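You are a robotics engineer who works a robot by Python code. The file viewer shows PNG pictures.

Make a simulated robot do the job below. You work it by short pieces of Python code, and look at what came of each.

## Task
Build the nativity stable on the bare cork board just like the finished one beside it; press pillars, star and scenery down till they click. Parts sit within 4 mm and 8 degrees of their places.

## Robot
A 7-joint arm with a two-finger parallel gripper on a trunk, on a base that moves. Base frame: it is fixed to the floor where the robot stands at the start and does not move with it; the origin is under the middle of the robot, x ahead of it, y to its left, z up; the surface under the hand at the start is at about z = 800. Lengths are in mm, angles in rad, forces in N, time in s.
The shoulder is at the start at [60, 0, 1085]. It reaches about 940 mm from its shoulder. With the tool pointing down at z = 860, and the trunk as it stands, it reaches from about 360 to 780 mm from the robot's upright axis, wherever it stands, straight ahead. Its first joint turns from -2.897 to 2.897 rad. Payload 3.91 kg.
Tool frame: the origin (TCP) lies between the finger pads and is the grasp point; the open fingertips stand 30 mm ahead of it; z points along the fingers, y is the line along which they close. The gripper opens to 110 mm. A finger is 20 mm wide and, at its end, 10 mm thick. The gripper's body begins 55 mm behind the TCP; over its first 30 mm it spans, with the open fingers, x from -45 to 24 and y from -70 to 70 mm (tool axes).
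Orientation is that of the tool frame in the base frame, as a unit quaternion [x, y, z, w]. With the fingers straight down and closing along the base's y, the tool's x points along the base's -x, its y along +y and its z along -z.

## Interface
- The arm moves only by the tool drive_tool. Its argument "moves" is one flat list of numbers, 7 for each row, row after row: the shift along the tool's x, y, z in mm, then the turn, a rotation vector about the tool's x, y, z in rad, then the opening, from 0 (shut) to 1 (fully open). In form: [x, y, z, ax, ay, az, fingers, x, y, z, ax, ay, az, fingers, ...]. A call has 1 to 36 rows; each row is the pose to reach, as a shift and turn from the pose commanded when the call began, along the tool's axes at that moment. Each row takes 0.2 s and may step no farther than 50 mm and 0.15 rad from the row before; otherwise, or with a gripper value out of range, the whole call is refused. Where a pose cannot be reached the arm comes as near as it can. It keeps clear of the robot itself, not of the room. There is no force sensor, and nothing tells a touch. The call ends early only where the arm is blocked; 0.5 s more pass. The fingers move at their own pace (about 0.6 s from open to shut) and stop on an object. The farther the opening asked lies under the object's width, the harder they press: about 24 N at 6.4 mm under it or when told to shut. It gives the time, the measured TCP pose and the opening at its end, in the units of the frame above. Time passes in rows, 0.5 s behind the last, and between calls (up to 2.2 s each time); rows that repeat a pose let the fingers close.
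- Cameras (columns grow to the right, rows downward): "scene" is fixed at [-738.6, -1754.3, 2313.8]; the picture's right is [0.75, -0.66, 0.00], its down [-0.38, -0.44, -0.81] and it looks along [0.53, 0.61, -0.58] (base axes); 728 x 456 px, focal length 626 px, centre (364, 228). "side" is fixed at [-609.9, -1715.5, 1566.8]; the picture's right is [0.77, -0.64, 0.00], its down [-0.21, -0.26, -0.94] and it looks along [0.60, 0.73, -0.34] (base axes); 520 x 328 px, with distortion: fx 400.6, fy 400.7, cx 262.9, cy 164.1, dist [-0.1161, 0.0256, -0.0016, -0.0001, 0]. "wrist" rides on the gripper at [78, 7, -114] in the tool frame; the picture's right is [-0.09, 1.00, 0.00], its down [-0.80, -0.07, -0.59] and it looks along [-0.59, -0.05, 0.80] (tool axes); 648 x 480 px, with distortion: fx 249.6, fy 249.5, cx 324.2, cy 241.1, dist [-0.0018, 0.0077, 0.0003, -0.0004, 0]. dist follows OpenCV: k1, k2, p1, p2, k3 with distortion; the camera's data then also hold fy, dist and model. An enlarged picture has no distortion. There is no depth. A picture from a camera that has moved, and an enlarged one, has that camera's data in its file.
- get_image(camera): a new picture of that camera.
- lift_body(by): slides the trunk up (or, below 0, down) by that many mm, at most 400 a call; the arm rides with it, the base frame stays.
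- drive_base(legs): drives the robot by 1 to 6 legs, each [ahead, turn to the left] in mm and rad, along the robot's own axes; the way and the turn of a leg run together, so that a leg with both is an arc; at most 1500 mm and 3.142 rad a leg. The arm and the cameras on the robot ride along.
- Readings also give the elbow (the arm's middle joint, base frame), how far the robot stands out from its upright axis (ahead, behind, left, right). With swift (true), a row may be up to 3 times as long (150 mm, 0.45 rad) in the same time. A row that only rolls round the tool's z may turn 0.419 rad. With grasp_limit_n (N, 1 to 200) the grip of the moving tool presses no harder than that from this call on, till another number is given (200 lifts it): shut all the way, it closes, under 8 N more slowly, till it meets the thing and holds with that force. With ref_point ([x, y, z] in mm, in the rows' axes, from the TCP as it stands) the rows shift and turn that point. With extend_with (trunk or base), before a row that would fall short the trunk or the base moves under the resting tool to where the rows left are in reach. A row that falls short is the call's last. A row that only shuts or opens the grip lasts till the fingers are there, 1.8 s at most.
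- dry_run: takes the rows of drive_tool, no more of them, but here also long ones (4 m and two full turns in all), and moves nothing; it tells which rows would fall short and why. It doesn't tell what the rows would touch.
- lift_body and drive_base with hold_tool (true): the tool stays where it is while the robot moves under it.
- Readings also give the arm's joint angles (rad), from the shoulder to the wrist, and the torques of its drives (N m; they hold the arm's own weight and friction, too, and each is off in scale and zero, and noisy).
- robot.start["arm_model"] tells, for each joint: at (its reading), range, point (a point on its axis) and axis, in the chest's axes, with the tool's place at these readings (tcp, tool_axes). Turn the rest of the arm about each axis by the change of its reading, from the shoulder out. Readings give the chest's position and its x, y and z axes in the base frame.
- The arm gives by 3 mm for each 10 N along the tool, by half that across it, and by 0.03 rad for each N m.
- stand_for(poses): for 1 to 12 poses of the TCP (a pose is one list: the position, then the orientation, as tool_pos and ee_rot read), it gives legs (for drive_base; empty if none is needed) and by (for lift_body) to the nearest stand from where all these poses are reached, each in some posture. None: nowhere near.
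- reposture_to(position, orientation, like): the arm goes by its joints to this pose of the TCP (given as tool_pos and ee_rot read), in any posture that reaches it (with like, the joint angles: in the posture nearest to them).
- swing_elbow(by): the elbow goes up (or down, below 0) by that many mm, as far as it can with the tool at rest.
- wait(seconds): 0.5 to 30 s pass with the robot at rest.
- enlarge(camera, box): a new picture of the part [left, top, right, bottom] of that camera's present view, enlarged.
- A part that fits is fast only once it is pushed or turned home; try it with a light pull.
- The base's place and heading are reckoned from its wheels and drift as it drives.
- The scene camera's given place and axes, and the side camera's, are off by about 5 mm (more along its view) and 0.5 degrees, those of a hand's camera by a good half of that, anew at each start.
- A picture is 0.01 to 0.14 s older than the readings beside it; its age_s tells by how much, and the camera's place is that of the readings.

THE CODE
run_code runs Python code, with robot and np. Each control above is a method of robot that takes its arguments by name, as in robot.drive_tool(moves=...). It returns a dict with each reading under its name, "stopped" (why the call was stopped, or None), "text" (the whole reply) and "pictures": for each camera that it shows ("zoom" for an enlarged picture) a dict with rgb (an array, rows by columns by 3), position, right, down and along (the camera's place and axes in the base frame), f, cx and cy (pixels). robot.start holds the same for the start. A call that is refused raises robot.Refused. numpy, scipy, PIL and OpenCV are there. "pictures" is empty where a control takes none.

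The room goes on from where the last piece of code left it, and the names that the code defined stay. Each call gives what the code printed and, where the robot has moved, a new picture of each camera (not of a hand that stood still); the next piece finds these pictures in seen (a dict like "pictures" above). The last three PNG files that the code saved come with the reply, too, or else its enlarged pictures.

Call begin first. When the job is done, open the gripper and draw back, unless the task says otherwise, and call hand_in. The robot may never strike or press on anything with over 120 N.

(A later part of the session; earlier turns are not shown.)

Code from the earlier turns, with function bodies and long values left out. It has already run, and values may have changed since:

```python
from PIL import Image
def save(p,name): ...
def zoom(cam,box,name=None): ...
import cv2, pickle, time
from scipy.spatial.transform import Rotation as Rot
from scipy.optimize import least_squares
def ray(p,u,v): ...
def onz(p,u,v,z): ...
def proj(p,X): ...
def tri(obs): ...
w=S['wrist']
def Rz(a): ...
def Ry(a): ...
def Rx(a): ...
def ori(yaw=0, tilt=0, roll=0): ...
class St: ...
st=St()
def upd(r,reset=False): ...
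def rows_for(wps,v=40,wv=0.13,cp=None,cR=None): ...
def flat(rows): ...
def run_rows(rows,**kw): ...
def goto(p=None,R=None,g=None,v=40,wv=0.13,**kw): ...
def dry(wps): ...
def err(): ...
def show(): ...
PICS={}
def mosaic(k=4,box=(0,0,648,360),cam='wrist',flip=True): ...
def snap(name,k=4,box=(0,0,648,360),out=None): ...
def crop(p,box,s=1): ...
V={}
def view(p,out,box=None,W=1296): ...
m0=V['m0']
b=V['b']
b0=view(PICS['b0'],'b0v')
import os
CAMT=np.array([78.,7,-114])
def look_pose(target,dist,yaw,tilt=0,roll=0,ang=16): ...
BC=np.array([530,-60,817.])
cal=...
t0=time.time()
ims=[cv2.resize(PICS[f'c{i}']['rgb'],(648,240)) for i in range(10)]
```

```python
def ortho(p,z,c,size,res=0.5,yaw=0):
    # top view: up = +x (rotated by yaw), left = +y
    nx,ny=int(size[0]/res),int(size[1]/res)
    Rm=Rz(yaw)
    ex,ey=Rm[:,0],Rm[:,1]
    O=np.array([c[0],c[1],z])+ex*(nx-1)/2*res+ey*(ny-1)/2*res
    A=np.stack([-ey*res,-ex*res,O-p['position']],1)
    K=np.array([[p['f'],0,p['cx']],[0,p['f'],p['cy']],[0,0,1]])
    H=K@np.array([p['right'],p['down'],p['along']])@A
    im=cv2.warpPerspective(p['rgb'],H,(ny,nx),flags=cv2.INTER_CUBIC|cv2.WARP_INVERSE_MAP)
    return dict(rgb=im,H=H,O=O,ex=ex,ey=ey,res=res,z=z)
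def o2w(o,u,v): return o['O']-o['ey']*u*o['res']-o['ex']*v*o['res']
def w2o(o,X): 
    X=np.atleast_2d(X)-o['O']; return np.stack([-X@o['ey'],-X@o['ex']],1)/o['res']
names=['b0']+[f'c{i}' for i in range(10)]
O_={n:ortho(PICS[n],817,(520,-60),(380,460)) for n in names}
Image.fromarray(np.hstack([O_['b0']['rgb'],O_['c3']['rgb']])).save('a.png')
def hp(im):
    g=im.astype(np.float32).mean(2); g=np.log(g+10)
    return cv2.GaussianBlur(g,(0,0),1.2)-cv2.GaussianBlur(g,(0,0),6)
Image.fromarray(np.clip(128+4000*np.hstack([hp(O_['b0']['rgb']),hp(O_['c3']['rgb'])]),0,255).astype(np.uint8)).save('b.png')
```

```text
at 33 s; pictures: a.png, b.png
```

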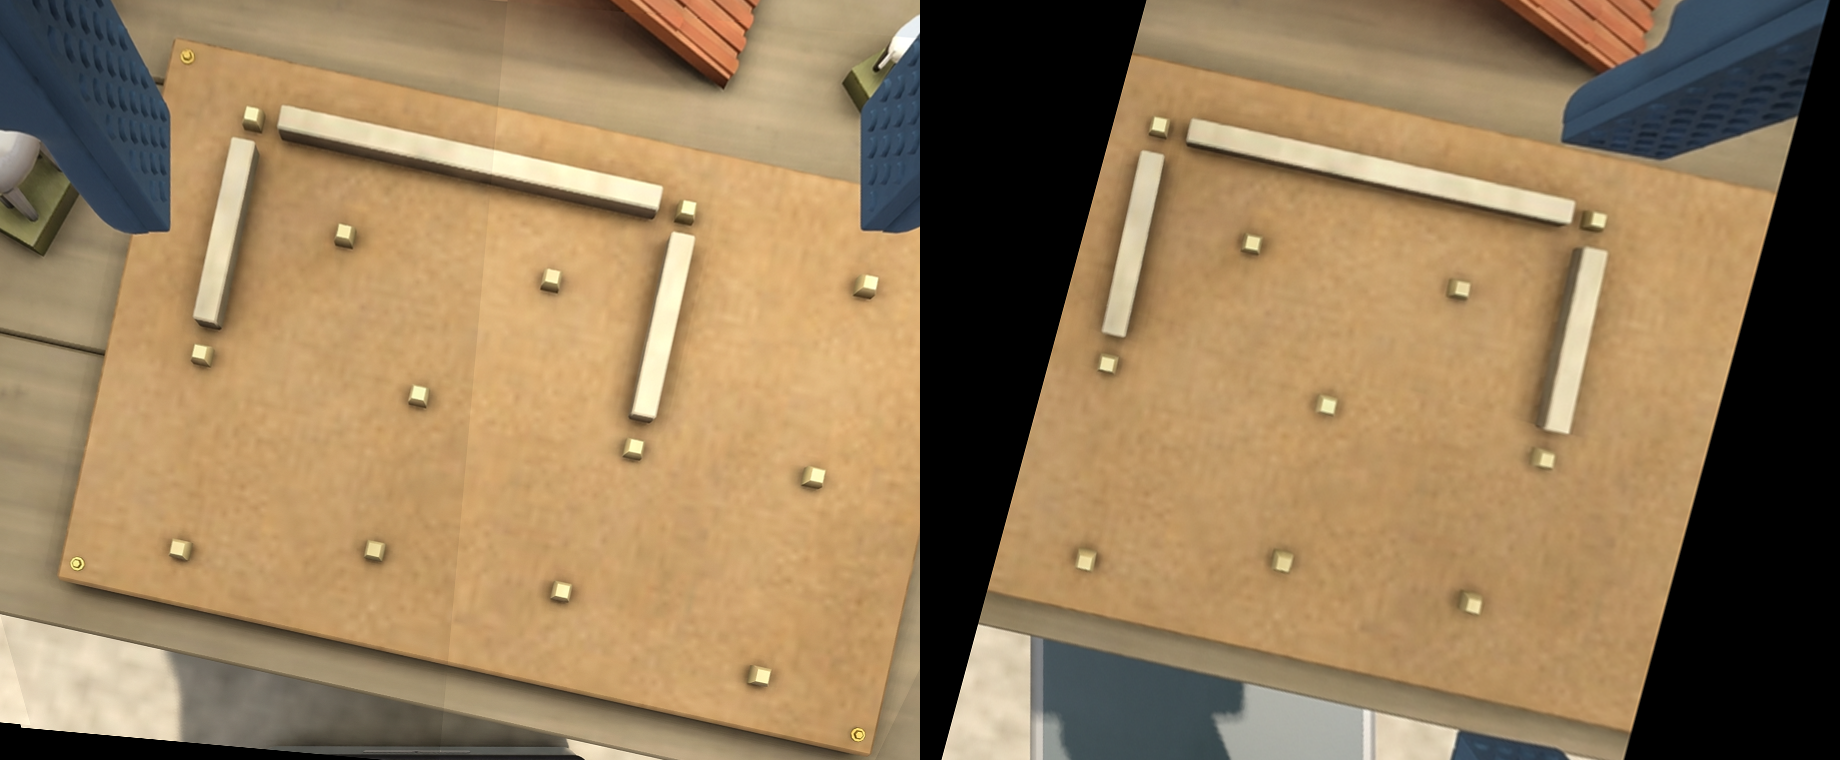

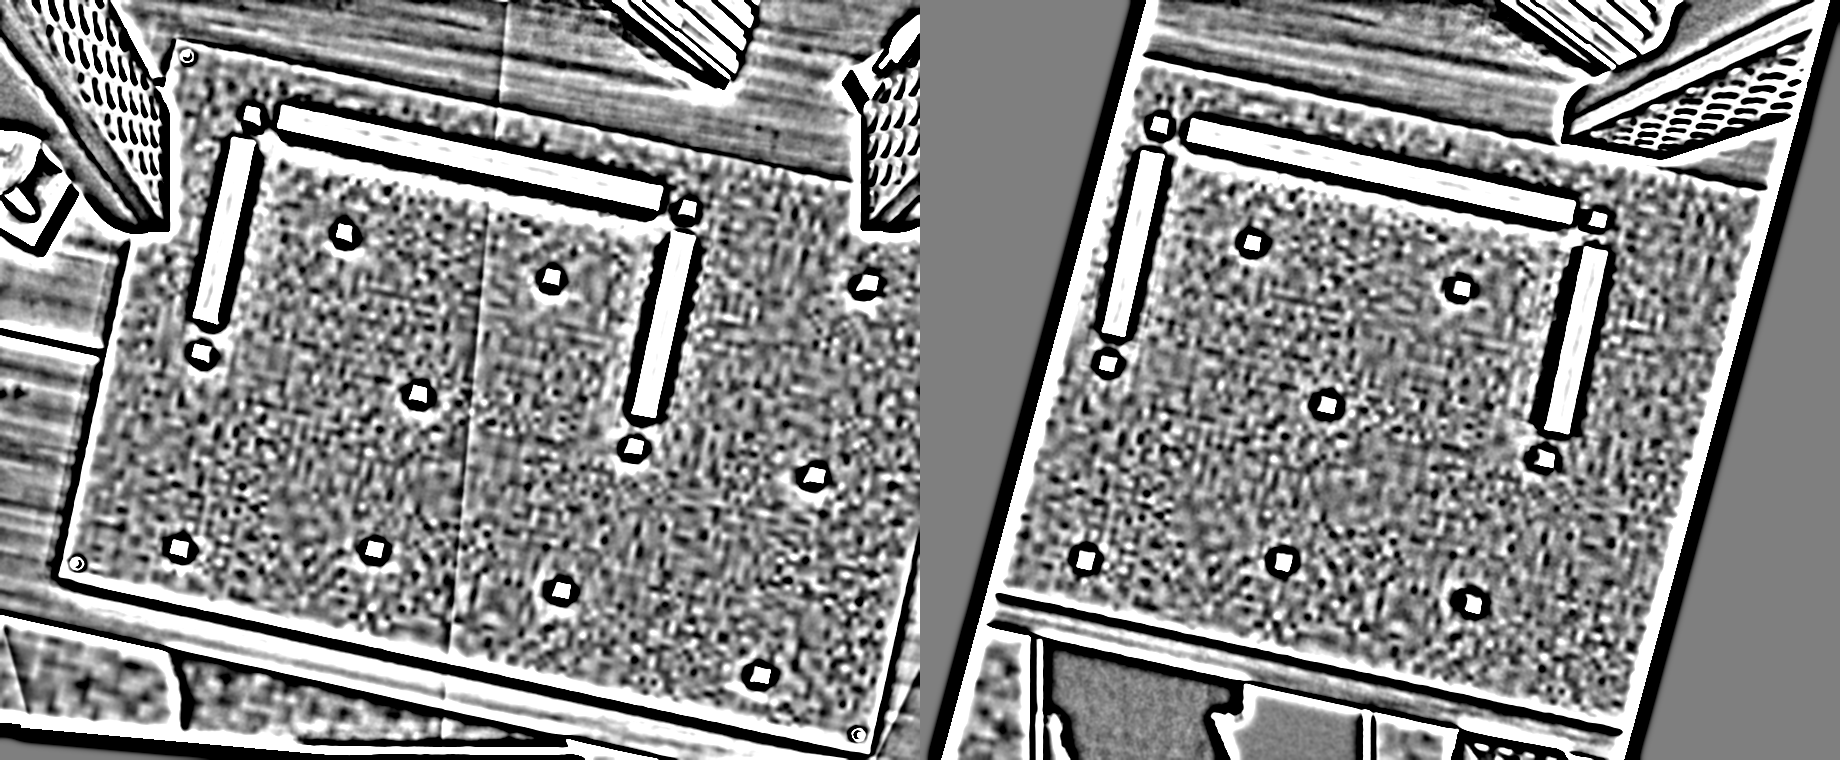

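```python
def corkmask(im):
    f=cv2.GaussianBlur(im.astype(np.float32),(0,0),1.0)
    r,g,b=f[...,0],f[...,1],f[...,2]
    m=(r>90)&(g/(r+1)>0.66)&(g/(r+1)<0.84)&(b/(r+1)>0.33)&(b/(r+1)<0.62)
    return m
def feat(im):
    h=hp(im); m=corkmask(im)&(np.abs(h)<0.06)
    m=cv2.erode(m.astype(np.uint8),np.ones((13,13),np.uint8))>0
    return np.where(m,np.clip(h,-0.035,0.035),0).astype(np.float32),m
def subpix(c):
    _,mx,_,(x,y)=cv2.minMaxLoc(c)
    if 0<x<c.shape[1]-1 and 0<y<c.shape[0]-1:
        dx=0.5*(c[y,x-1]-c[y,x+1])/(c[y,x-1]-2*c[y,x]+c[y,x+1]); dy=0.5*(c[y-1,x]-c[y+1,x])/(c[y-1,x]-2*c[y,x]+c[y+1,x])
        return x+dx,y+dy,mx
    return x,y,-1
def match(fa,ma,fb,mb,hw=28,sr=24,step=40,thr=0.5):
    out=[]
    for v in range(hw+sr,fa.shape[0]-hw-sr,step):
        for u in range(hw+sr,fa.shape[1]-hw-sr,step):
            if ma[v-hw:v+hw+1,u-hw:u+hw+1].mean()<0.75 or mb[v-hw:v+hw+1,u-hw:u+hw+1].mean()<0.7: continue
            c=cv2.matchTemplate(fb[v-hw-sr:v+hw+sr+1,u-hw-sr:u+hw+sr+1],fa[v-hw:v+hw+1,u-hw:u+hw+1],cv2.TM_CCOEFF_NORMED)
            x,y,s=subpix(c)
            if s>thr: out.append((u,v,u+x-sr,v+y-sr,s))
    return np.array(out).reshape(-1,5)
def o2p(o,uv):
    h=np.c_[uv,np.ones(len(uv))]@o['H'].T; return h[:,:2]/h[:,2:]
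F={n:feat(O_[n]['rgb']) for n in names}
M={}
for n in names[1:]:
    m=match(*F['b0'],*F[n]); M[n]=m
    print(n,len(m),np.median(m[:,4]),np.median(m[:,2:4]-m[:,:2],0)*0.5,np.std(m[:,2:4]-m[:,:2],0)*0.5)
```

```text
c0 136 0.9709032773971558 [-2.358  1.238] [0.394 0.125]
c1 126 0.9668022394180298 [-0.781 -2.723] [0.155 0.13 ]
c2 116 0.9626604914665222 [-3.567  3.385] [0.306 0.109]
c3 120 0.9672360420227051 [-7.15   3.565] [0.458 0.382]
c4 154 0.9751265645027161 [-0.957  0.342] [0.543 0.245]
c5 145 0.9756015539169312 [-1.441  2.051] [0.311 0.062]
c6 147 0.9736160635948181 [-1.417  0.826] [0.402 0.202]
c7 152 0.9675575494766235 [-0.743  1.611] [1.182 0.418]
c8 105 0.956222414970398 [-3.84  -5.568] [0.239 0.127]
c9 111 0.9729374647140503 [-2.155  0.423] [0.562 0.195]
at 33 s; pictures: none, as the robot has not moved
```

```python
keys={}
obs=[]
for k,n in enumerate(names[1:],1):
    m=M[n]; pb=o2p(O_[n],m[:,2:4])
    for row,q in zip(m,pb):
        j=keys.setdefault((row[0],row[1]),len(keys)); obs.append((k,j,q[0],q[1]))
kk=np.array(list(keys.keys())); pa=o2p(O_['b0'],kk)
for j,q in enumerate(pa): obs.append((0,j,q[0],q[1]))
obs=np.array(obs); ci=obs[:,0].astype(int); pj=obs[:,1].astype(int)
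X0=np.array([o2w(O_['b0'],u,v)[:2] for u,v in kk])
def camR(p): 
    Rm=np.array([p['right'],p['down'],p['along']]).T; U,_,Vt=np.linalg.svd(Rm); return U@Vt
Rn=np.array([camR(PICS[n]) for n in names]); Cn=np.array([PICS[n]['position'] for n in names])
ff=np.array([PICS[n]['f'] for n in names]); cc=np.array([[PICS[n]['cx'],PICS[n]['cy']] for n in names])
N=len(names)
def unpack(x):
    he=x[:6]; zb=x[6]; intr=x[7:10]; d=x[10:10+6*N].reshape(N,6); X=x[10+6*N:].reshape(-1,2)
    Rc=Rot.from_rotvec(d[:,3:]).as_matrix()@Rn@Rot.from_rotvec(he[3:]).as_matrix()
    C=Cn+Rn@he[:3]+d[:,:3]
    return he,zb,intr,d,X,Rc,C
def res(x,wi=1e4):
    he,zb,intr,d,X,Rc,C=unpack(x)
    P=np.c_[X,np.full(len(X),zb)][pj]-C[ci]; c=np.einsum('nji,nj->ni',Rc[ci],P)
    uv=cc[ci]+ff[ci,None]*((1+intr[0])*c[:,:2]/c[:,2:]+intr[1:3])
    return np.r_[((uv-obs[:,2:])/0.15*500/ff[ci,None]).ravel(),(d[:,:3]/0.7).ravel(),(d[:,3:]/0.002).ravel(),he[:3]/4,he[3:]/0.008,intr*wi]
x0=np.r_[np.zeros(6),817,np.zeros(3),np.zeros(6*N),X0.ravel()]
for wi in (1e5,100):
    s=least_squares(res,x0,x_scale='jac',loss='soft_l1',args=(wi,)); he,zb,intr,d,X,Rc,C=unpack(s.x)
    cov=np.linalg.inv(s.jac.T@s.jac); sd=np.sqrt(np.diag(cov))
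    print('cost',s.cost,'rms px',np.std(s.fun[:2*len(obs)])*0.15,'he',he[:3],np.degrees(he[3:]),'zb',zb,'intr',intr*1000,'sd',sd[:3],np.degrees(sd[3:6]),sd[6],sd[7:10]*1000)
    print(np.c_[d[:,:3],np.degrees(d[:,3:])])
    if wi==1e5: sol0=s.x.copy()
```

```text
cost 387.7323466225854 rms px 0.09003702725316659 he [-2.923 -0.891  1.669] [-0.144 -0.291  0.192] zb 817.639294319621 intr [0.003 0.003 0.007] sd [0.506 1.019 1.863] [0.041 0.089 0.114] 1.3731488007994592 [0.011 0.011 0.013]
[[ 0.482 -0.589  0.563  0.133 -0.001  0.078]
 [ 0.074 -0.428 -0.166 -0.044 -0.033  0.013]
 [-0.441  0.392 -0.208  0.051 -0.107 -0.022]
 [-0.048  0.776  0.452  0.015  0.049  0.007]
 [-0.677  0.353 -0.82   0.029 -0.012  0.024]
 [ 0.048  0.071 -0.428  0.063  0.052  0.021]
 [ 0.941 -0.231  0.757  0.044 -0.009 -0.017]
 [ 0.054  0.494  0.139 -0.025  0.078 -0.013]
 [ 0.494 -0.552 -0.404  0.032 -0.049 -0.009]
 [-0.828 -0.174  0.162  0.076 -0.166 -0.033]
 [-0.096 -0.013 -0.018 -0.01   0.128 -0.011]]
cost 290.10286187962555 rms px 0.0766697707600069 he [-2.821 -0.714  1.546] [-0.302 -0.238  0.194] zb 817.4733546303563 intr [0.689 0.72  2.481] sd [0.439 0.963 1.887] [0.045 0.088 0.112] 1.253116105737486 [0.661 0.18  0.408]
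[[ 0.488 -0.577  0.731  0.145  0.029  0.083]
 [-0.056 -0.42  -0.189 -0.047 -0.023  0.011]
 [-0.247  0.281 -0.181  0.104 -0.03   0.013]
 [ 0.356  0.624  0.417 -0.008  0.148 -0.026]
 [-0.559  0.047 -1.064  0.002  0.079  0.008]
 [-0.129  0.135 -0.213  0.058  0.075  0.015]
 [ 0.453 -0.13   0.693  0.025 -0.064 -0.019]
 [-0.049  0.504  0.27  -0.037  0.1   -0.03 ]
 [ 0.367 -0.445 -0.504  0.019 -0.041 -0.004]
 [-0.203  0.013  0.044  0.103  0.021  0.002]
 [-0.37  -0.019 -0.097 -0.013  0.113 -0.011]]
at 33 s; pictures: none, as the robot has not moved
```

```python
Rct=np.mean([PICS[n]['tR'].T@Rc[i] for i,n in enumerate(names)],0); U,_,Vt=np.linalg.svd(Rct); Rct=U@Vt
Rt=Rc@Rct.T
for src in ('tp','cp'):
    Pp=np.array([PICS[n][src] for n in names])
    A=np.vstack([np.hstack([Rt[i],np.eye(3)]) for i in range(N)]); bb=(C-Pp).ravel()
    x=np.linalg.lstsq(A,bb,rcond=None)[0]; print(src,x,'res sd',(bb-A@x).reshape(N,3).std(0)); print((bb-A@x).reshape(N,3).T)
for src in ('tR','cR'):
    e=np.array([np.degrees(Rot.from_matrix(Rt[i]@PICS[n][src].T).as_rotvec()) for i,n in enumerate(names)]); print(src,e.mean(0),e.std(0))
print('cam res',d[:,:3].std(0))
print('nominal cam offset',np.mean([PICS[n]['tR'].T@(PICS[n]['position']-PICS[n]['tp']) for n in names],0),'calibrated',np.mean([PICS[n]['tR'].T@(C[i]-PICS[n]['tp']) for i,n in enumerate(names)],0))
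goto(st.cp+[0,0,60])
pf={}
for g in (1.0,0.5,0.1):
    goto(g=g); upd(robot.wait(seconds=0.8)); pf[g]=mosaic(3,(216,140,432,300)); pf[g]['open']=st.open; print(st.open)
for g,o in zip(pf,'abc'): view(pf[g],o)
```

```text
tp [  77.243    9.7   -112.905    1.236   -0.924   -0.383] res sd [0.363 0.583 0.615]
[[ 0.529  0.521 -0.123 -0.051 -0.083  0.009 -0.18  -0.711 -0.382  0.436  0.034]
 [-0.637  0.849 -0.859 -0.23  -0.444  0.495 -0.629  0.237  0.191  0.088  0.94 ]
 [-0.015 -0.354 -0.189  0.057  0.799  1.209  0.048 -0.15  -0.369 -1.292  0.255]]
cp [  76.771    9.568 -111.611    1.723   -0.912   -0.495] res sd [0.594 0.476 0.498]
[[ 0.371  1.043 -0.827  0.071  0.036 -0.157 -0.113  0.927 -0.335 -0.038 -0.979]
 [-0.522  0.192 -0.359  0.775  0.008  0.295 -0.072 -0.701 -0.483  0.792  0.075]
 [ 0.091 -0.165 -0.265 -0.118  0.199  0.475  0.916 -0.385 -1.115  0.033  0.333]]
tR [-0.008  0.04   0.005] [0.083 0.063 0.044]
cR [0.018 0.008 0.01 ] [0.129 0.104 0.129]
cam res [0.341 0.365 0.502]
nominal cam offset [  77.909    6.554 -113.361] calibrated [  76.17     9.23  -112.528]
109.9
54.7
11.3
at 38 s; pictures: scene, wrist, side, a.png, b.png, c.png
```

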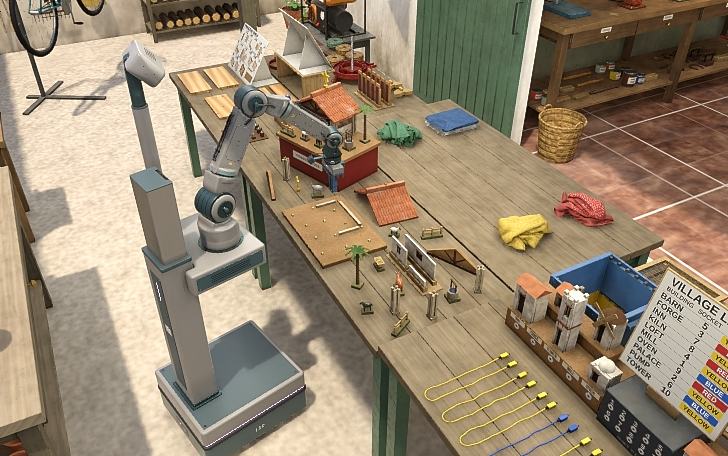

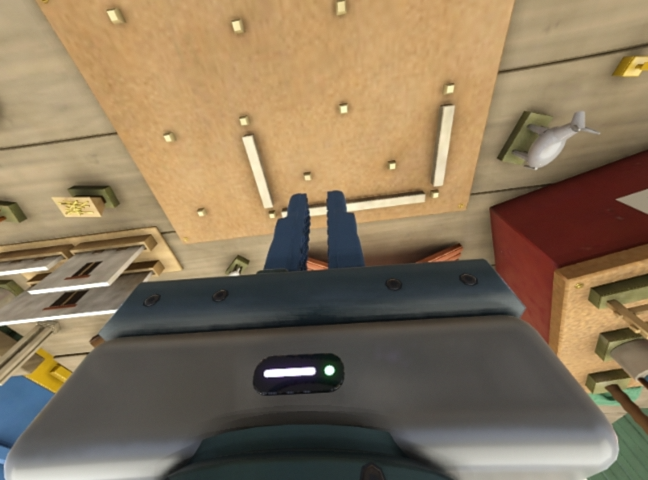

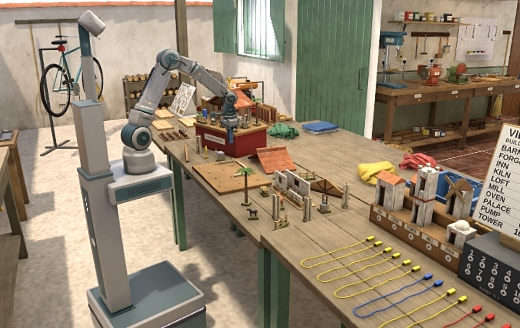

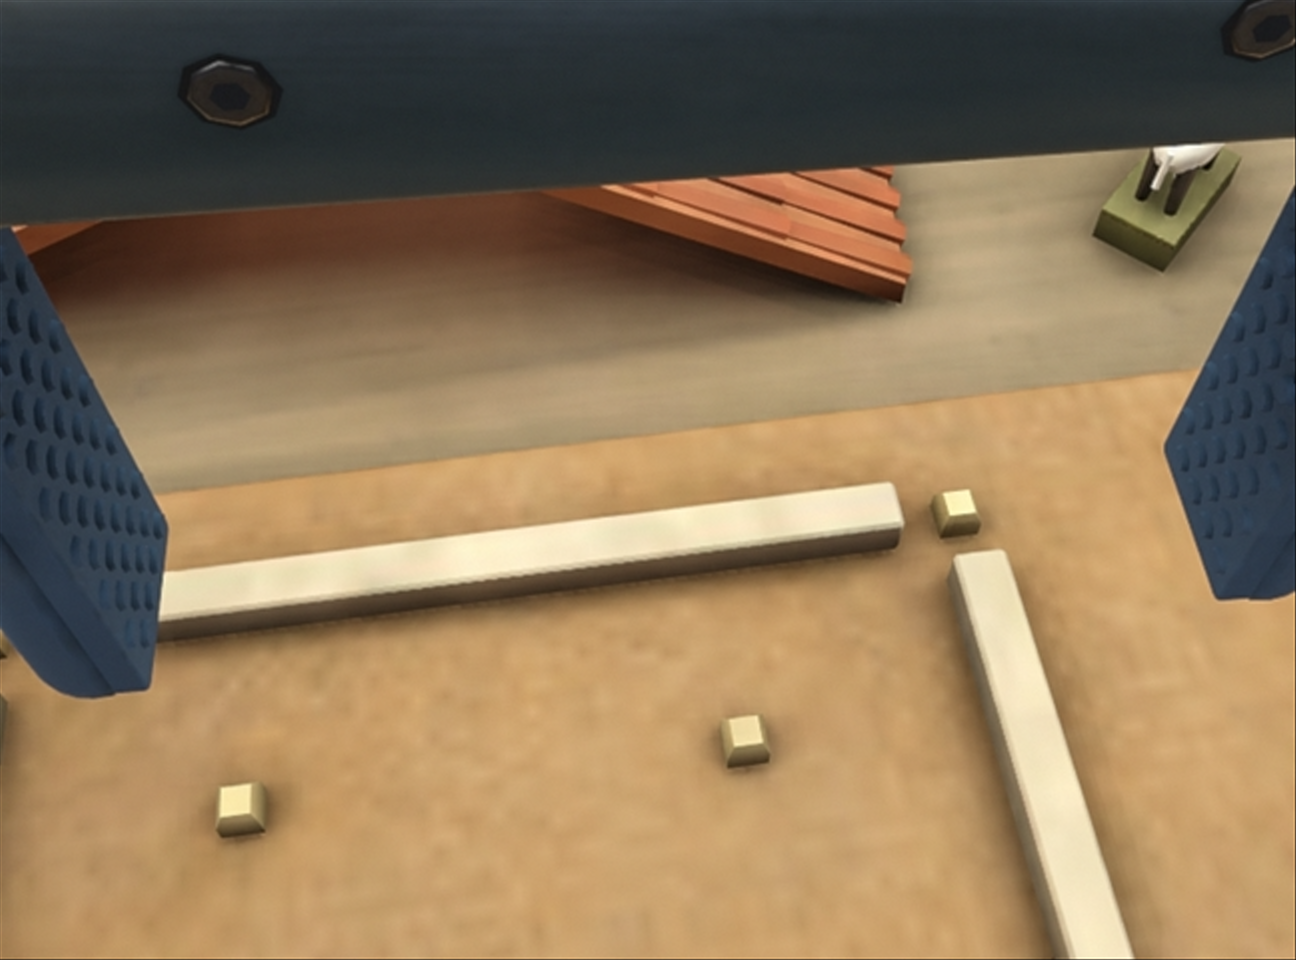

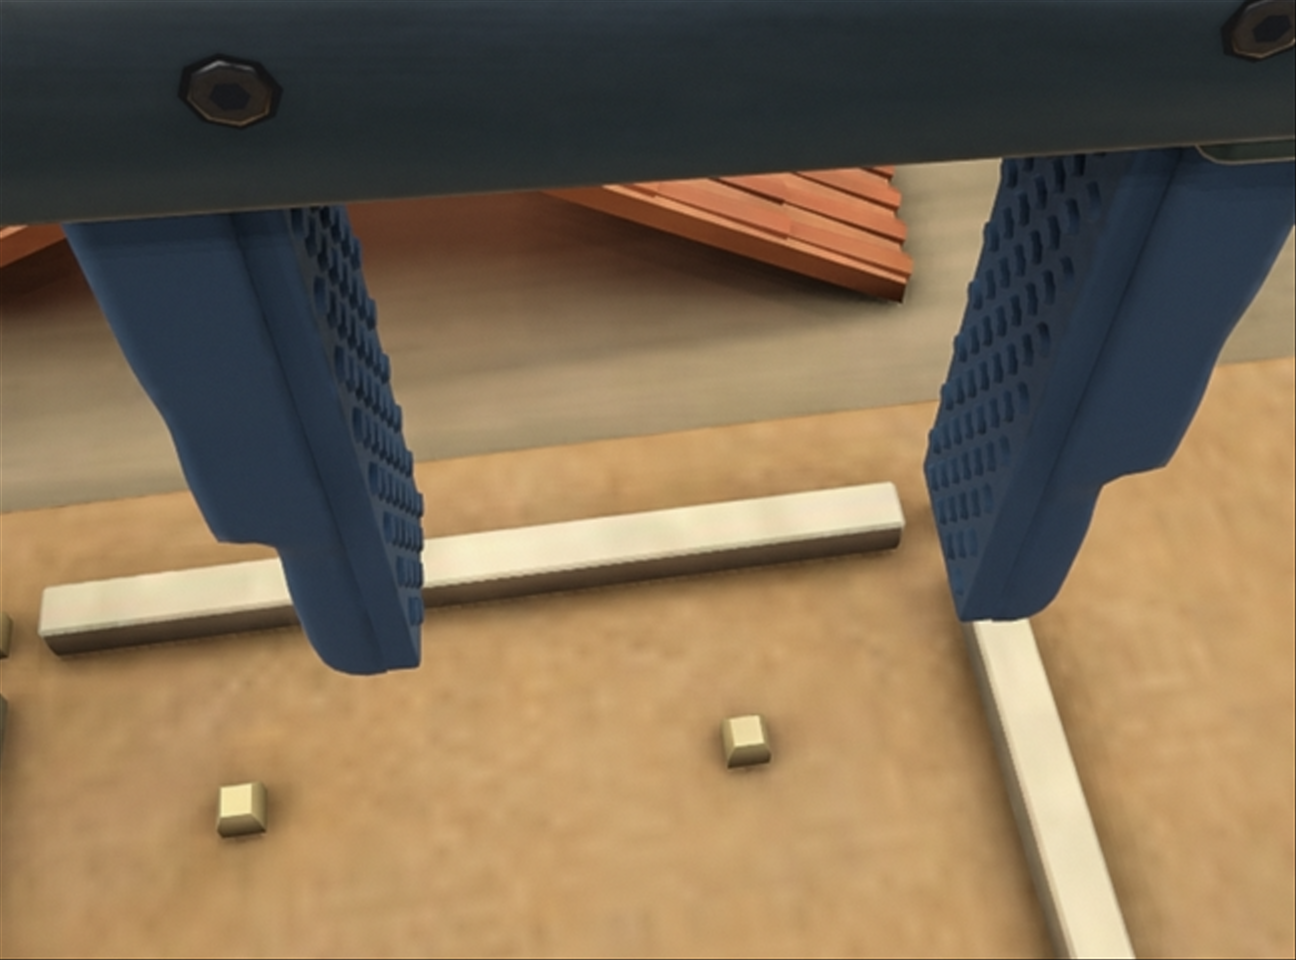

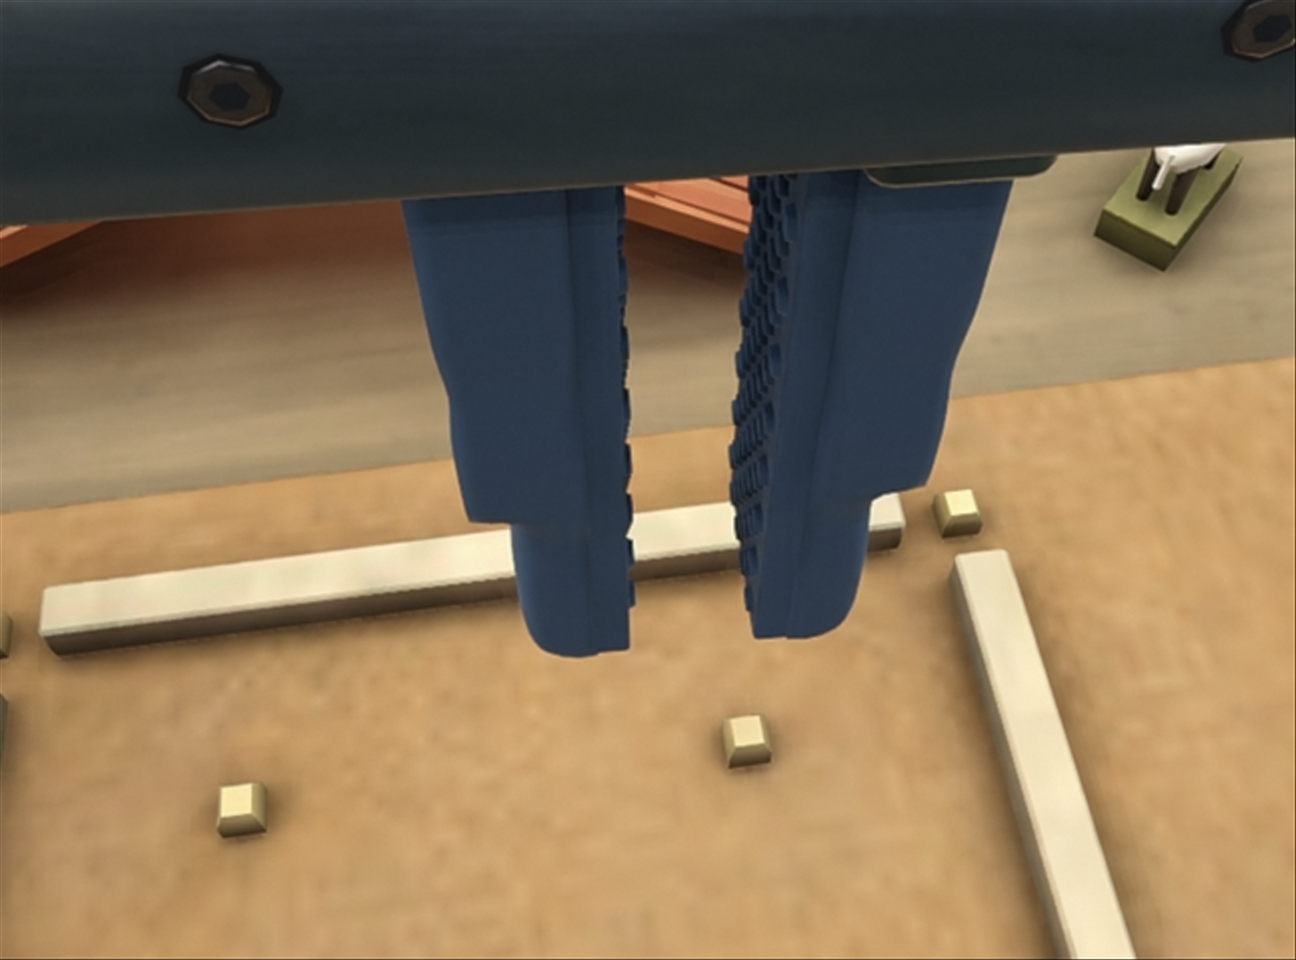

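```python
INTR=intr.copy(); HE=he.copy()
def fixintr(p):
    q=dict(p); q['cx']=p['cx']+p['f']*INTR[1]; q['cy']=p['cy']+p['f']*INTR[2]; q['f']=p['f']*(1+INTR[0]); return q
def toolcam(p,off):
    q=dict(p); q['position']=np.array(off,float); q['right'],q['down'],q['along']=Rct.T; return q
ob=[('a',1.0,+1,+1,149,689),('b',0.5,1,1,419,666),('c',0.1,1,1,629,648),('a',1.0,-1,1,1216,599),('b',0.5,-1,1,960,619),('c',0.1,-1,1,754,638),('a',1.0,1,-1,168,520),('a',1.0,-1,-1,1164,447),('b',0.5,-1,-1,924,468)]
def rf(x):
    out=[]
    for o,g,sy,sx,u,v in ob:
        out+=list(proj(toolcam(fixintr(V[o]),x[:3]),[sx*x[3],sy*(pf[g]['open']/2+x[4]),30])[0]-[u,v])
    return out
s=least_squares(rf,[77,9,-113,10,0.5]); print(s.x,np.round(s.fun,1))
```

```text
[  76.813    9.934 -113.79     9.642    0.931] [ 0.  -0.5  0.5 -0.3 -0.1  0.1  0.5 -0.3 -0.4  1.3  0.6 -0.5 -0.2  4.5 -0.5 -1.2 -0.5 -3.2]
at 38 s; pictures: none, as the robot has not moved
```

```python
CAMT=np.array([77.0,9.8,-113.6])
Rnt=np.mean([PICS[n]['tR'].T@Rn[i] for i,n in enumerate(names)],0); U,_,Vt=np.linalg.svd(Rnt); Rnt=U@Vt
Rhe=Rot.from_rotvec(HE[3:]).as_matrix()
Rct=Rnt@Rhe
NOM=np.array([77.9,6.55,-113.4])
def calib(p):
    if p.get('cal'): return p
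    q=fixintr(p); Rc_=camR(p)@Rhe; Rt_=Rc_@Rct.T
    c1=p['position']+Rt_@(CAMT-NOM); c2=p['tp']+Rt_@CAMT
    q['position']=0.6*c1+0.4*c2; q['right'],q['down'],q['along']=Rc_.T; q['cal']=True
    return q
def tcp_of(q):
    Rt_=camR(q)@Rct.T; return q['position']-Rt_@CAMT,Rt_
PC={n:calib(PICS[n]) for n in names}
Rn2=np.array([camR(PC[n]) for n in names]); Cn2=np.array([PC[n]['position'] for n in names])
def res2(x):
    zb=x[0]; d=x[3:3+6*N].reshape(N,6); X=x[3+6*N:].reshape(-1,2)
    Rc=Rot.from_rotvec(d[:,3:]).as_matrix()@Rn2; C=Cn2+d[:,:3]
    P=np.c_[X,zb+(X-[520,-60])@x[1:3]][pj]-C[ci]; c=np.einsum('nji,nj->ni',Rc[ci],P)
    uv=cc[ci]+ff[ci,None]*((1+INTR[0])*c[:,:2]/c[:,2:]+INTR[1:3])
    return np.r_[((uv-obs[:,2:])/0.15*500/ff[ci,None]).ravel(),(d[:,:3]/0.5).ravel(),(d[:,3:]/0.0015).ravel(),x[1:3]*1e5]
s=least_squares(res2,np.r_[817,0,0,np.zeros(6*N),X0.ravel()],x_scale='jac',loss='soft_l1')
ZB=s.x[0]; d=s.x[3:3+6*N].reshape(N,6); print(ZB,s.cost,d[:,:3].std(0),d[:,:3].mean(0),np.degrees(d[:,3:]).std(0))
for i,n in enumerate(names):
    PC[n]['position']=Cn2[i]+d[i,:3]; PC[n]['right'],PC[n]['down'],PC[n]['along']=(Rot.from_rotvec(d[i,3:]).as_matrix()@Rn2[i]).T
BY=-12.3
os_=[ortho(PC[n],ZB,(518,-65),(320,450),0.5,BY) for n in names]
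stack=np.array([o['rgb'] for o in os_]).astype(np.float32); stack[stack.sum(-1)==0]=np.nan
Image.fromarray(np.nan_to_num(np.nanmedian(stack,0)).astype(np.uint8)).resize((1350,960),Image.BICUBIC).save('a.png')
```

```text
817.5698499368334 293.37905185514535 [0.291 0.336 0.375] [-0.02  -0.034  0.026] [0.058 0.068 0.029]
at 38 s; pictures: a.png
```

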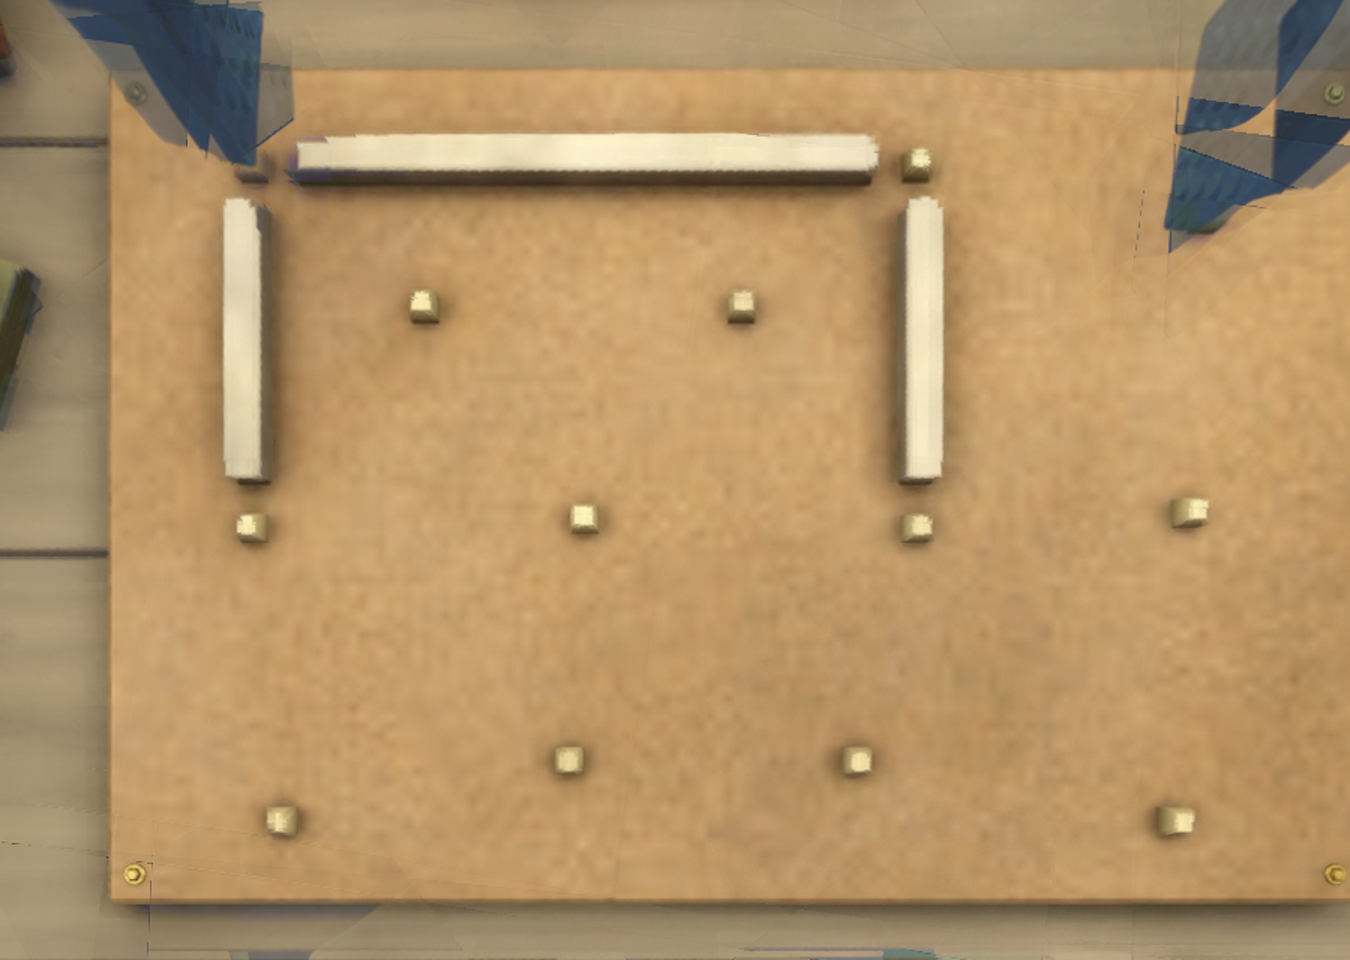

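```python
from scipy.ndimage import map_coordinates
from scipy.optimize import minimize
def gradimg(p,sig=1.0):
    key='_g%.1f'%sig
    if key not in p or p.get('_gid')!=id(p['rgb']):
        if p.get('_gid')!=id(p['rgb']):
            for k_ in [k_ for k_ in p if k_.startswith('_g')]: del p[k_]
        f=cv2.GaussianBlur(np.sqrt(p['rgb'].astype(np.float32)+5),(0,0),sig)
        p[key]=(cv2.Sobel(f,cv2.CV_32F,1,0,ksize=3)/8*sig,cv2.Sobel(f,cv2.CV_32F,0,1,ksize=3)/8*sig); p['_gid']=id(p['rgb'])
    return p[key]
def edgescore(p,segs,sig=1.0,n=12,each=False):
    gx,gy=gradimg(p,sig); segs=np.array(segs,float)
    a=proj(p,segs[:,0]); b=proj(p,segs[:,1]); t=np.linspace(0.12,0.88,n)[None,:,None]
    P=a[:,None]+(b-a)[:,None]*t; dd=b-a; L=np.linalg.norm(dd,axis=1); nr=np.stack([-dd[:,1],dd[:,0]],1)/(L[:,None]+1e-9)
    sh=P.shape[:2]; co=[P[...,1].ravel(),P[...,0].ravel()]
    G=np.stack([map_coordinates(gx[...,c],co,order=1).reshape(sh)*nr[:,:1]+map_coordinates(gy[...,c],co,order=1).reshape(sh)*nr[:,1:] for c in range(3)],-1)
    s_=np.sqrt(np.linalg.norm(G,axis=-1)+0.01).mean(1)
    return s_ if each else s_.sum()
def rect(c,sx,sy,yaw):
    Rm=Rz(yaw); P=[np.array(c,float)+Rm@[a*sx/2,b*sy/2,0] for a,b in((1,1),(1,-1),(-1,-1),(-1,1))]
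    return [(P[i],P[(i+1)%4]) for i in range(4)]
o=os_[0]
su=dict(pBL=(253,166),pBR=(917,165),pFL=(253,528),pFR=(917,528),ox=(424,306),donkey=(741,306),manger=(583,519),well=(1187,513),sheep=(569,760),goat=(857,760),fenceL=(282,821),fenceR=(1176,821))
ST={k:o2w(o,u/1.5,v/1.5) for k,(u,v) in su.items()}
ST['palm']=onz(calib(V['b0v']|{'tp':PICS['b0']['tp']}),852,350,ZB+4)
from scipy.spatial.transform import Rotation
def visible(p,X):
    uv=proj(p,X)[0]; h,w_=p['rgb'].shape[:2]
    if not(15<uv[0]<w_-15 and 15<uv[1]<h-15): return False
    pa=p['rgb'][int(uv[1])-12:int(uv[1])+12,int(uv[0])-12:int(uv[0])+12].astype(int)
    return (pa[...,2]>pa[...,0]).mean()<0.02
STUD={}
for k,X in ST.items():
    ps=[PC[n] for n in names if visible(PC[n],[X[0],X[1],ZB+6])]
    def sc_(x,sig): return -sum(edgescore(p,rect([x[0],x[1],x[2]],x[3],x[3],BY),sig,6) for p in ps)
    best=min(((sc_([X[0]+dx,X[1]+dy,ZB+h,6.3],1.0),dx,dy,h) for dx in np.arange(-2,2.1,1) for dy in np.arange(-2,2.1,1) for h in (6,8)))
    x=np.array([X[0]+best[1],X[1]+best[2],ZB+best[3],6.3])
    r=minimize(sc_,x,args=(1.0,),method='Nelder-Mead',options=dict(initial_simplex=x+np.vstack([np.zeros(4),np.eye(4)*0.5]),xatol=0.01,fatol=1e-3))
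    STUD[k]=r.x[:3]; print(k,len(ps),r.x,'h',round(r.x[2]-ZB,2),'board',(Rz(BY).T@(r.x[:3]-[518,-65,0]))[:2])
```

```text
pBL 3 [648.833  49.643 825.189   6.318] h 7.62 board [103.408 139.883]
pBR 10 [ 602.016 -165.091  825.298    6.314] h 7.73 board [103.41  -79.896]
pFL 10 [531.717  75.206 825.286   6.262] h 7.72 board [-16.466 139.909]
pFR 11 [ 484.952 -139.609  825.364    6.327] h 7.79 board [-16.396 -79.936]
ox 10 [590.879   3.951 825.249   6.36 ] h 7.68 board [56.517 82.893]
donkey 11 [568.503 -98.477 825.249   6.284] h 7.68 board [ 56.475 -21.95 ]
manger 11 [511.285 -32.853 825.384   6.47 ] h 7.81 board [-13.409  29.978]
well 9 [ 470.712 -228.553  825.354    6.31 ] h 7.78 board [ -11.361 -169.873]
sheep 10 [434.314 -10.954 825.305   6.538] h 7.74 board [-93.279  34.977]
goat 11 [ 414.007 -103.757  825.495    6.316] h 7.93 board [-93.349 -60.021]
fenceL 7 [434.912  86.098 825.341   6.332] h 7.77 board [-113.37  129.93]
fenceR 7 [ 372.106 -202.083  825.318    6.241] h 7.75 board [-113.342 -165.016]
palm 3 [ 565.192 -254.142  825.405    6.267] h 7.84 board [  86.401 -174.747]
at 38 s; pictures: none, as the robot has not moved
```

```python
def snap(name,k=4,box=(0,0,648,360),out=None,W=1296):
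    p=calib(mosaic(k,box)); PICS[name]=p; pickle.dump(p,open(f'pic_{name}.pkl','wb'))
    if out: V[name]=view(p,out,W=W)
    return p
def settle(t=0.5): upd(robot.wait(seconds=t))
goto([500,0,1080],ori(-5,0),g=1.0)
P,R=look_pose([560,290,830],330,0,10); print(P)
goto(P,R); settle(); show()
p=snap('L0',k=3,box=(108,0,540,240),out='a')
P,R=look_pose([560,290,830],330,60,15); print(P)
goto(P,R); settle(); show()
p=snap('L1',k=3,box=(108,0,540,240),out='b')
```

```text
[ 510.894  280.2   1028.099]
p [ 510.9  280.4 1027.9] err [ 0.006  0.2   -0.199] [0.218 0.13  0.134] open 109.9 q [-0.723  0.456 -0.168  1.768 -0.026  0.78   0.593] elbow [215.6, 127.3, 1410.3] trunk [-530.0, 80.0]
[ 535.395  227.783 1023.065]
p [ 538.1  228.6 1022.2] err [ 2.705  0.817 -0.865] [ 0.213 -0.013  0.176] open 109.9 q [-0.216  0.435  0.208  1.838  0.119  0.672 -0.737] elbow [246.2, 48.6, 1416.3] trunk [-530.0, 80.0]
at 45 s; pictures: scene, wrist, side, a.png, b.png
```

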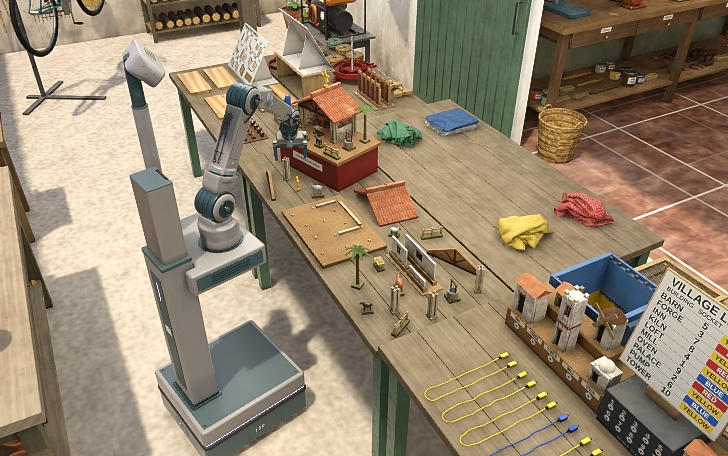

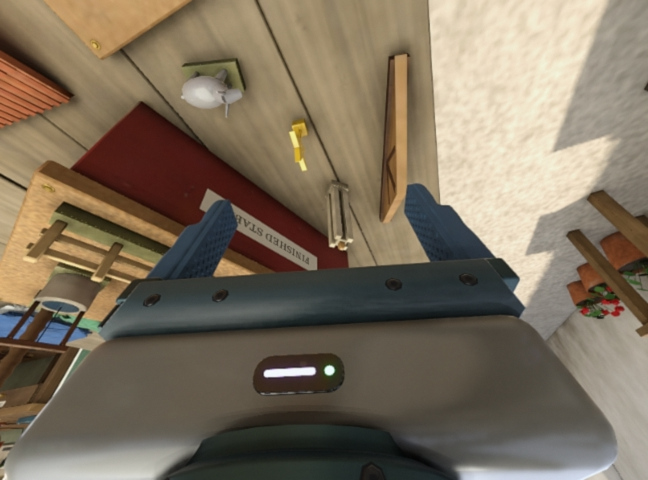

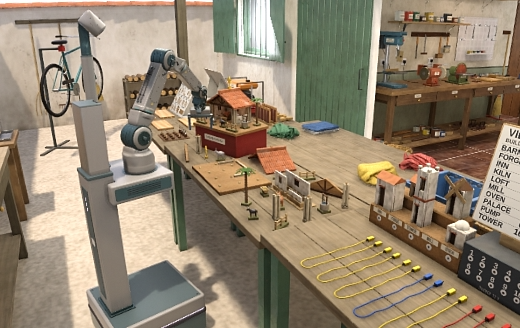

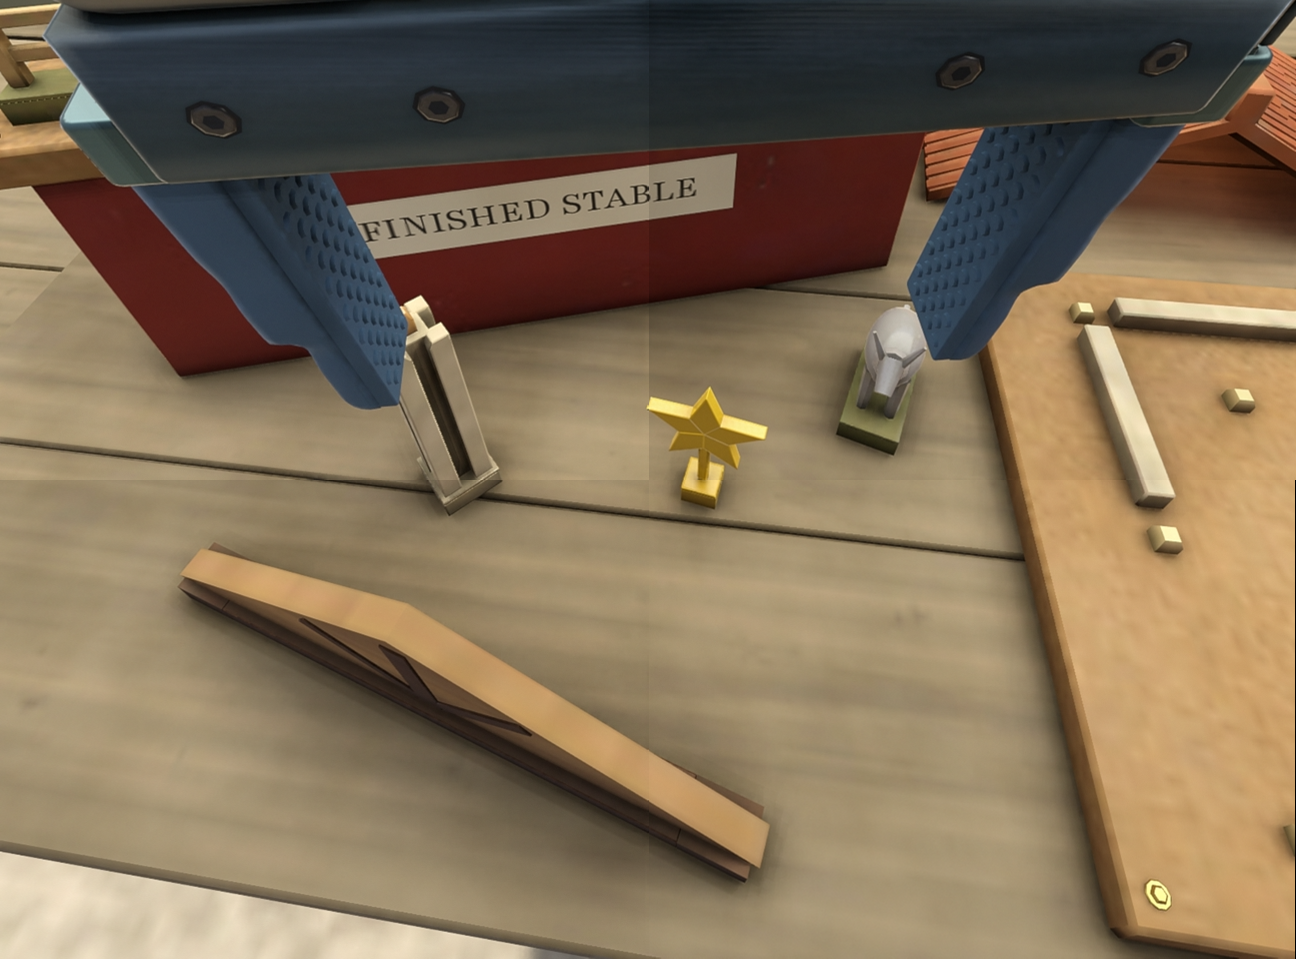

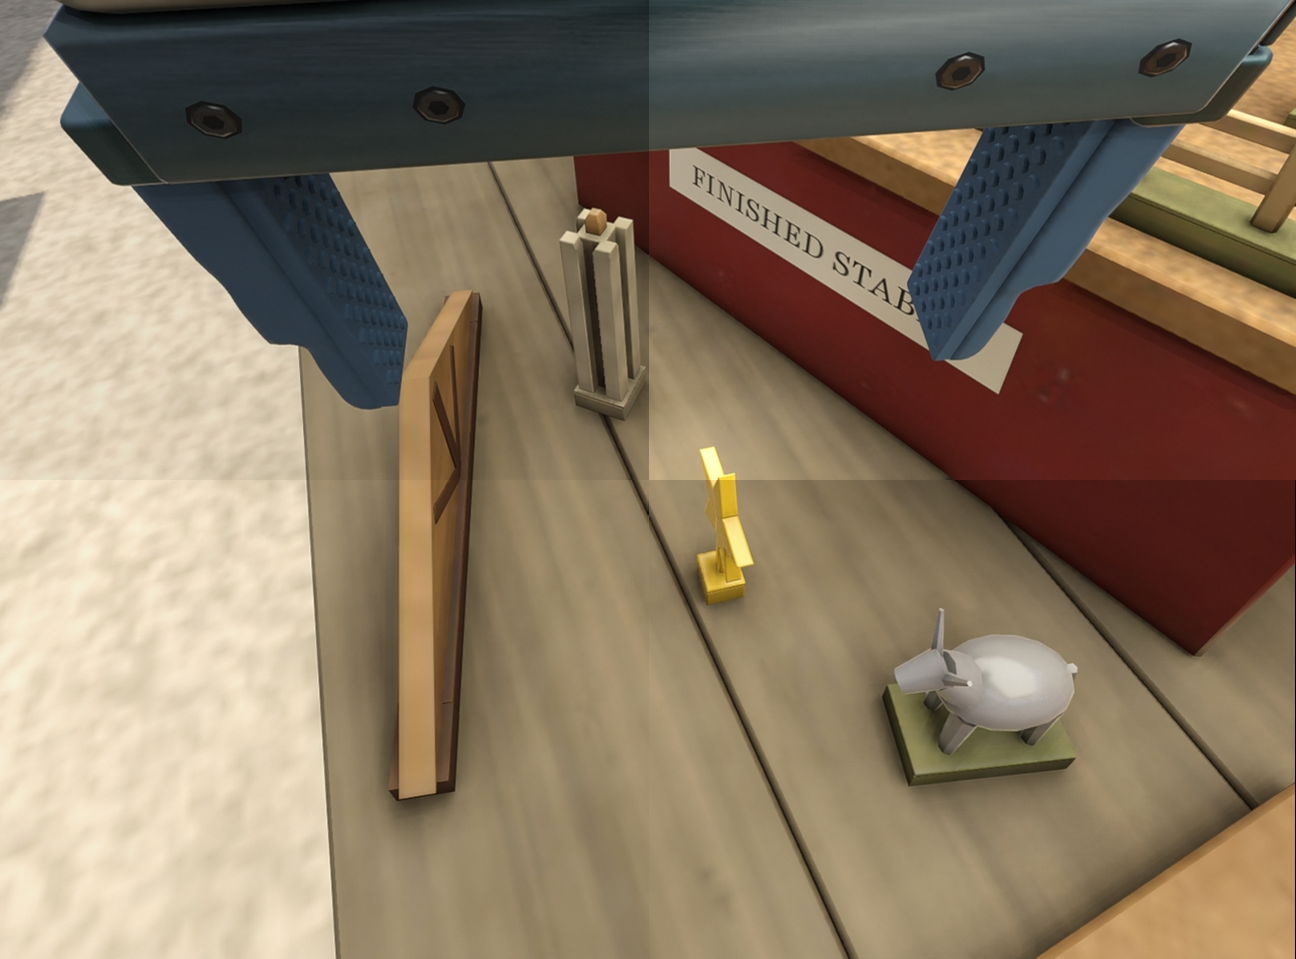

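```python
A,B=V['L0'],V['L1']
def T2(nm,a,b,A_=None,B_=None):
    X,r=tri([(A_ or A,*a),(B_ or B,*b)]); print(nm,X.round(1),r); return X
T2('box corner',(887,265),(1197,656))
T2('donkey base near-right bottom',(895,454),(911,785))
T2('donkey base near-left top',(837,424),(887,686))
T2('donkey base near-right top',(896,444),(914,778))
T2('star bottom',(715,508),(709,604))
T2('star tip',(709,387),(728,474))
T2('gable end bottom',(745,882),(398,801))
T2('gable end top',(761,868),(400,796))
T2('gable end top2',(769,824),(436,793))
T2('gable apex',(410,603),(430,376))
T2('gable far',(181,573),(449,293))
T2('pillar bottom',(501,481),(622,419))
T2('pillar bottom2',(449,516),(576,404))
T2('pillar top',(440,323),(607,253))
view(PICS['L1'],'a',box=(500,170,760,440),W=800)
```

```text
box corner [710.2 128.9 802.7] [[-0.1, -0.4], [-0.2, 0.6]]
donkey base near-right bottom [589.8 163.8 802.8] [[-0.4, -0.8], [-0.5, 1.2]]
donkey base near-left top [604.6 188.5 808.9] [[-0.2, -0.5], [-0.3, 0.7]]
donkey base near-right top [590.3 164.2 809.8] [[0.3, 0.6], [0.3, -0.9]]
star bottom [572.5 252.3 801.1] [[-0.5, -1.2], [-0.6, 1.2]]
star tip [582.4 256.  880.7] [[0.4, 0.9], [0.5, -1.0]]
gable end bottom [443.9 261.8 801.1] [[-0.8, -1.9], [-1.1, 1.6]]
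gable end top [446.  257.4 814.6] [[-1.5, -3.2], [-2.0, 2.7]]
gable end top2 [456.5 252.2 812.7] [[-0.5, -1.1], [-0.7, 1.0]]
gable apex [513.5 362.1 879.2] [[-0.7, -2.5], [-1.1, 1.6]]
gable far [558.  476.4 815.7] [[0.2, 0.9], [0.3, -0.6]]
pillar bottom [593.9 349.4 803.3] [[-0.3, -0.9], [-0.4, 0.8]]
pillar bottom2 [580.3 372.5 801.6] [[-0.5, -1.6], [-0.7, 1.2]]
pillar top [597.7 354.3 910.6] [[2.0, 6.1], [2.3, -5.1]]
at 45 s; pictures: a.png
```

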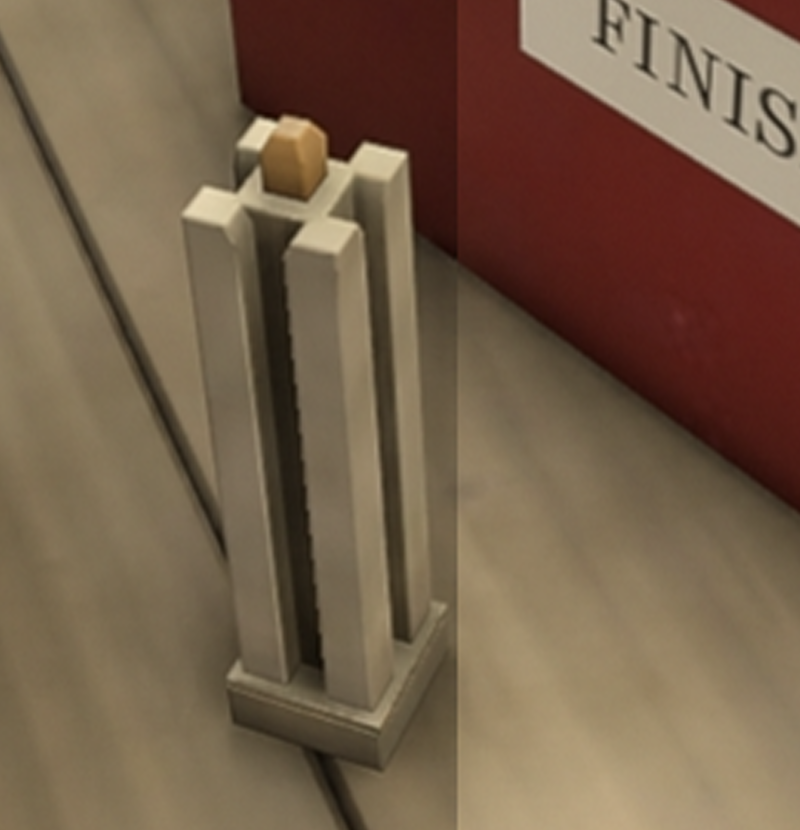

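```python
ZT=801.6
goto([530,150,1150],ori(50,20))
r=dry([([690,60,1130],ori(65,42))])
if 'every row' in r['text']:
    goto([690,60,1130],ori(65,42)); settle(); show()
    p=snap('m1',k=3,box=(108,0,540,300),out='a')
```

```text
every row is in reach
p [ 688.3   58.9 1127.7] err [-1.7 -1.1 -2.3] [ 0.138 -0.28  -0.114] open 109.9 q [ 0.309  0.588  0.297  1.407  0.639  0.983 -1.532] elbow [291.5, -64.4, 1383.2] trunk [-530.0, 80.0]
at 48 s; pictures: scene, wrist, side, a.png
```

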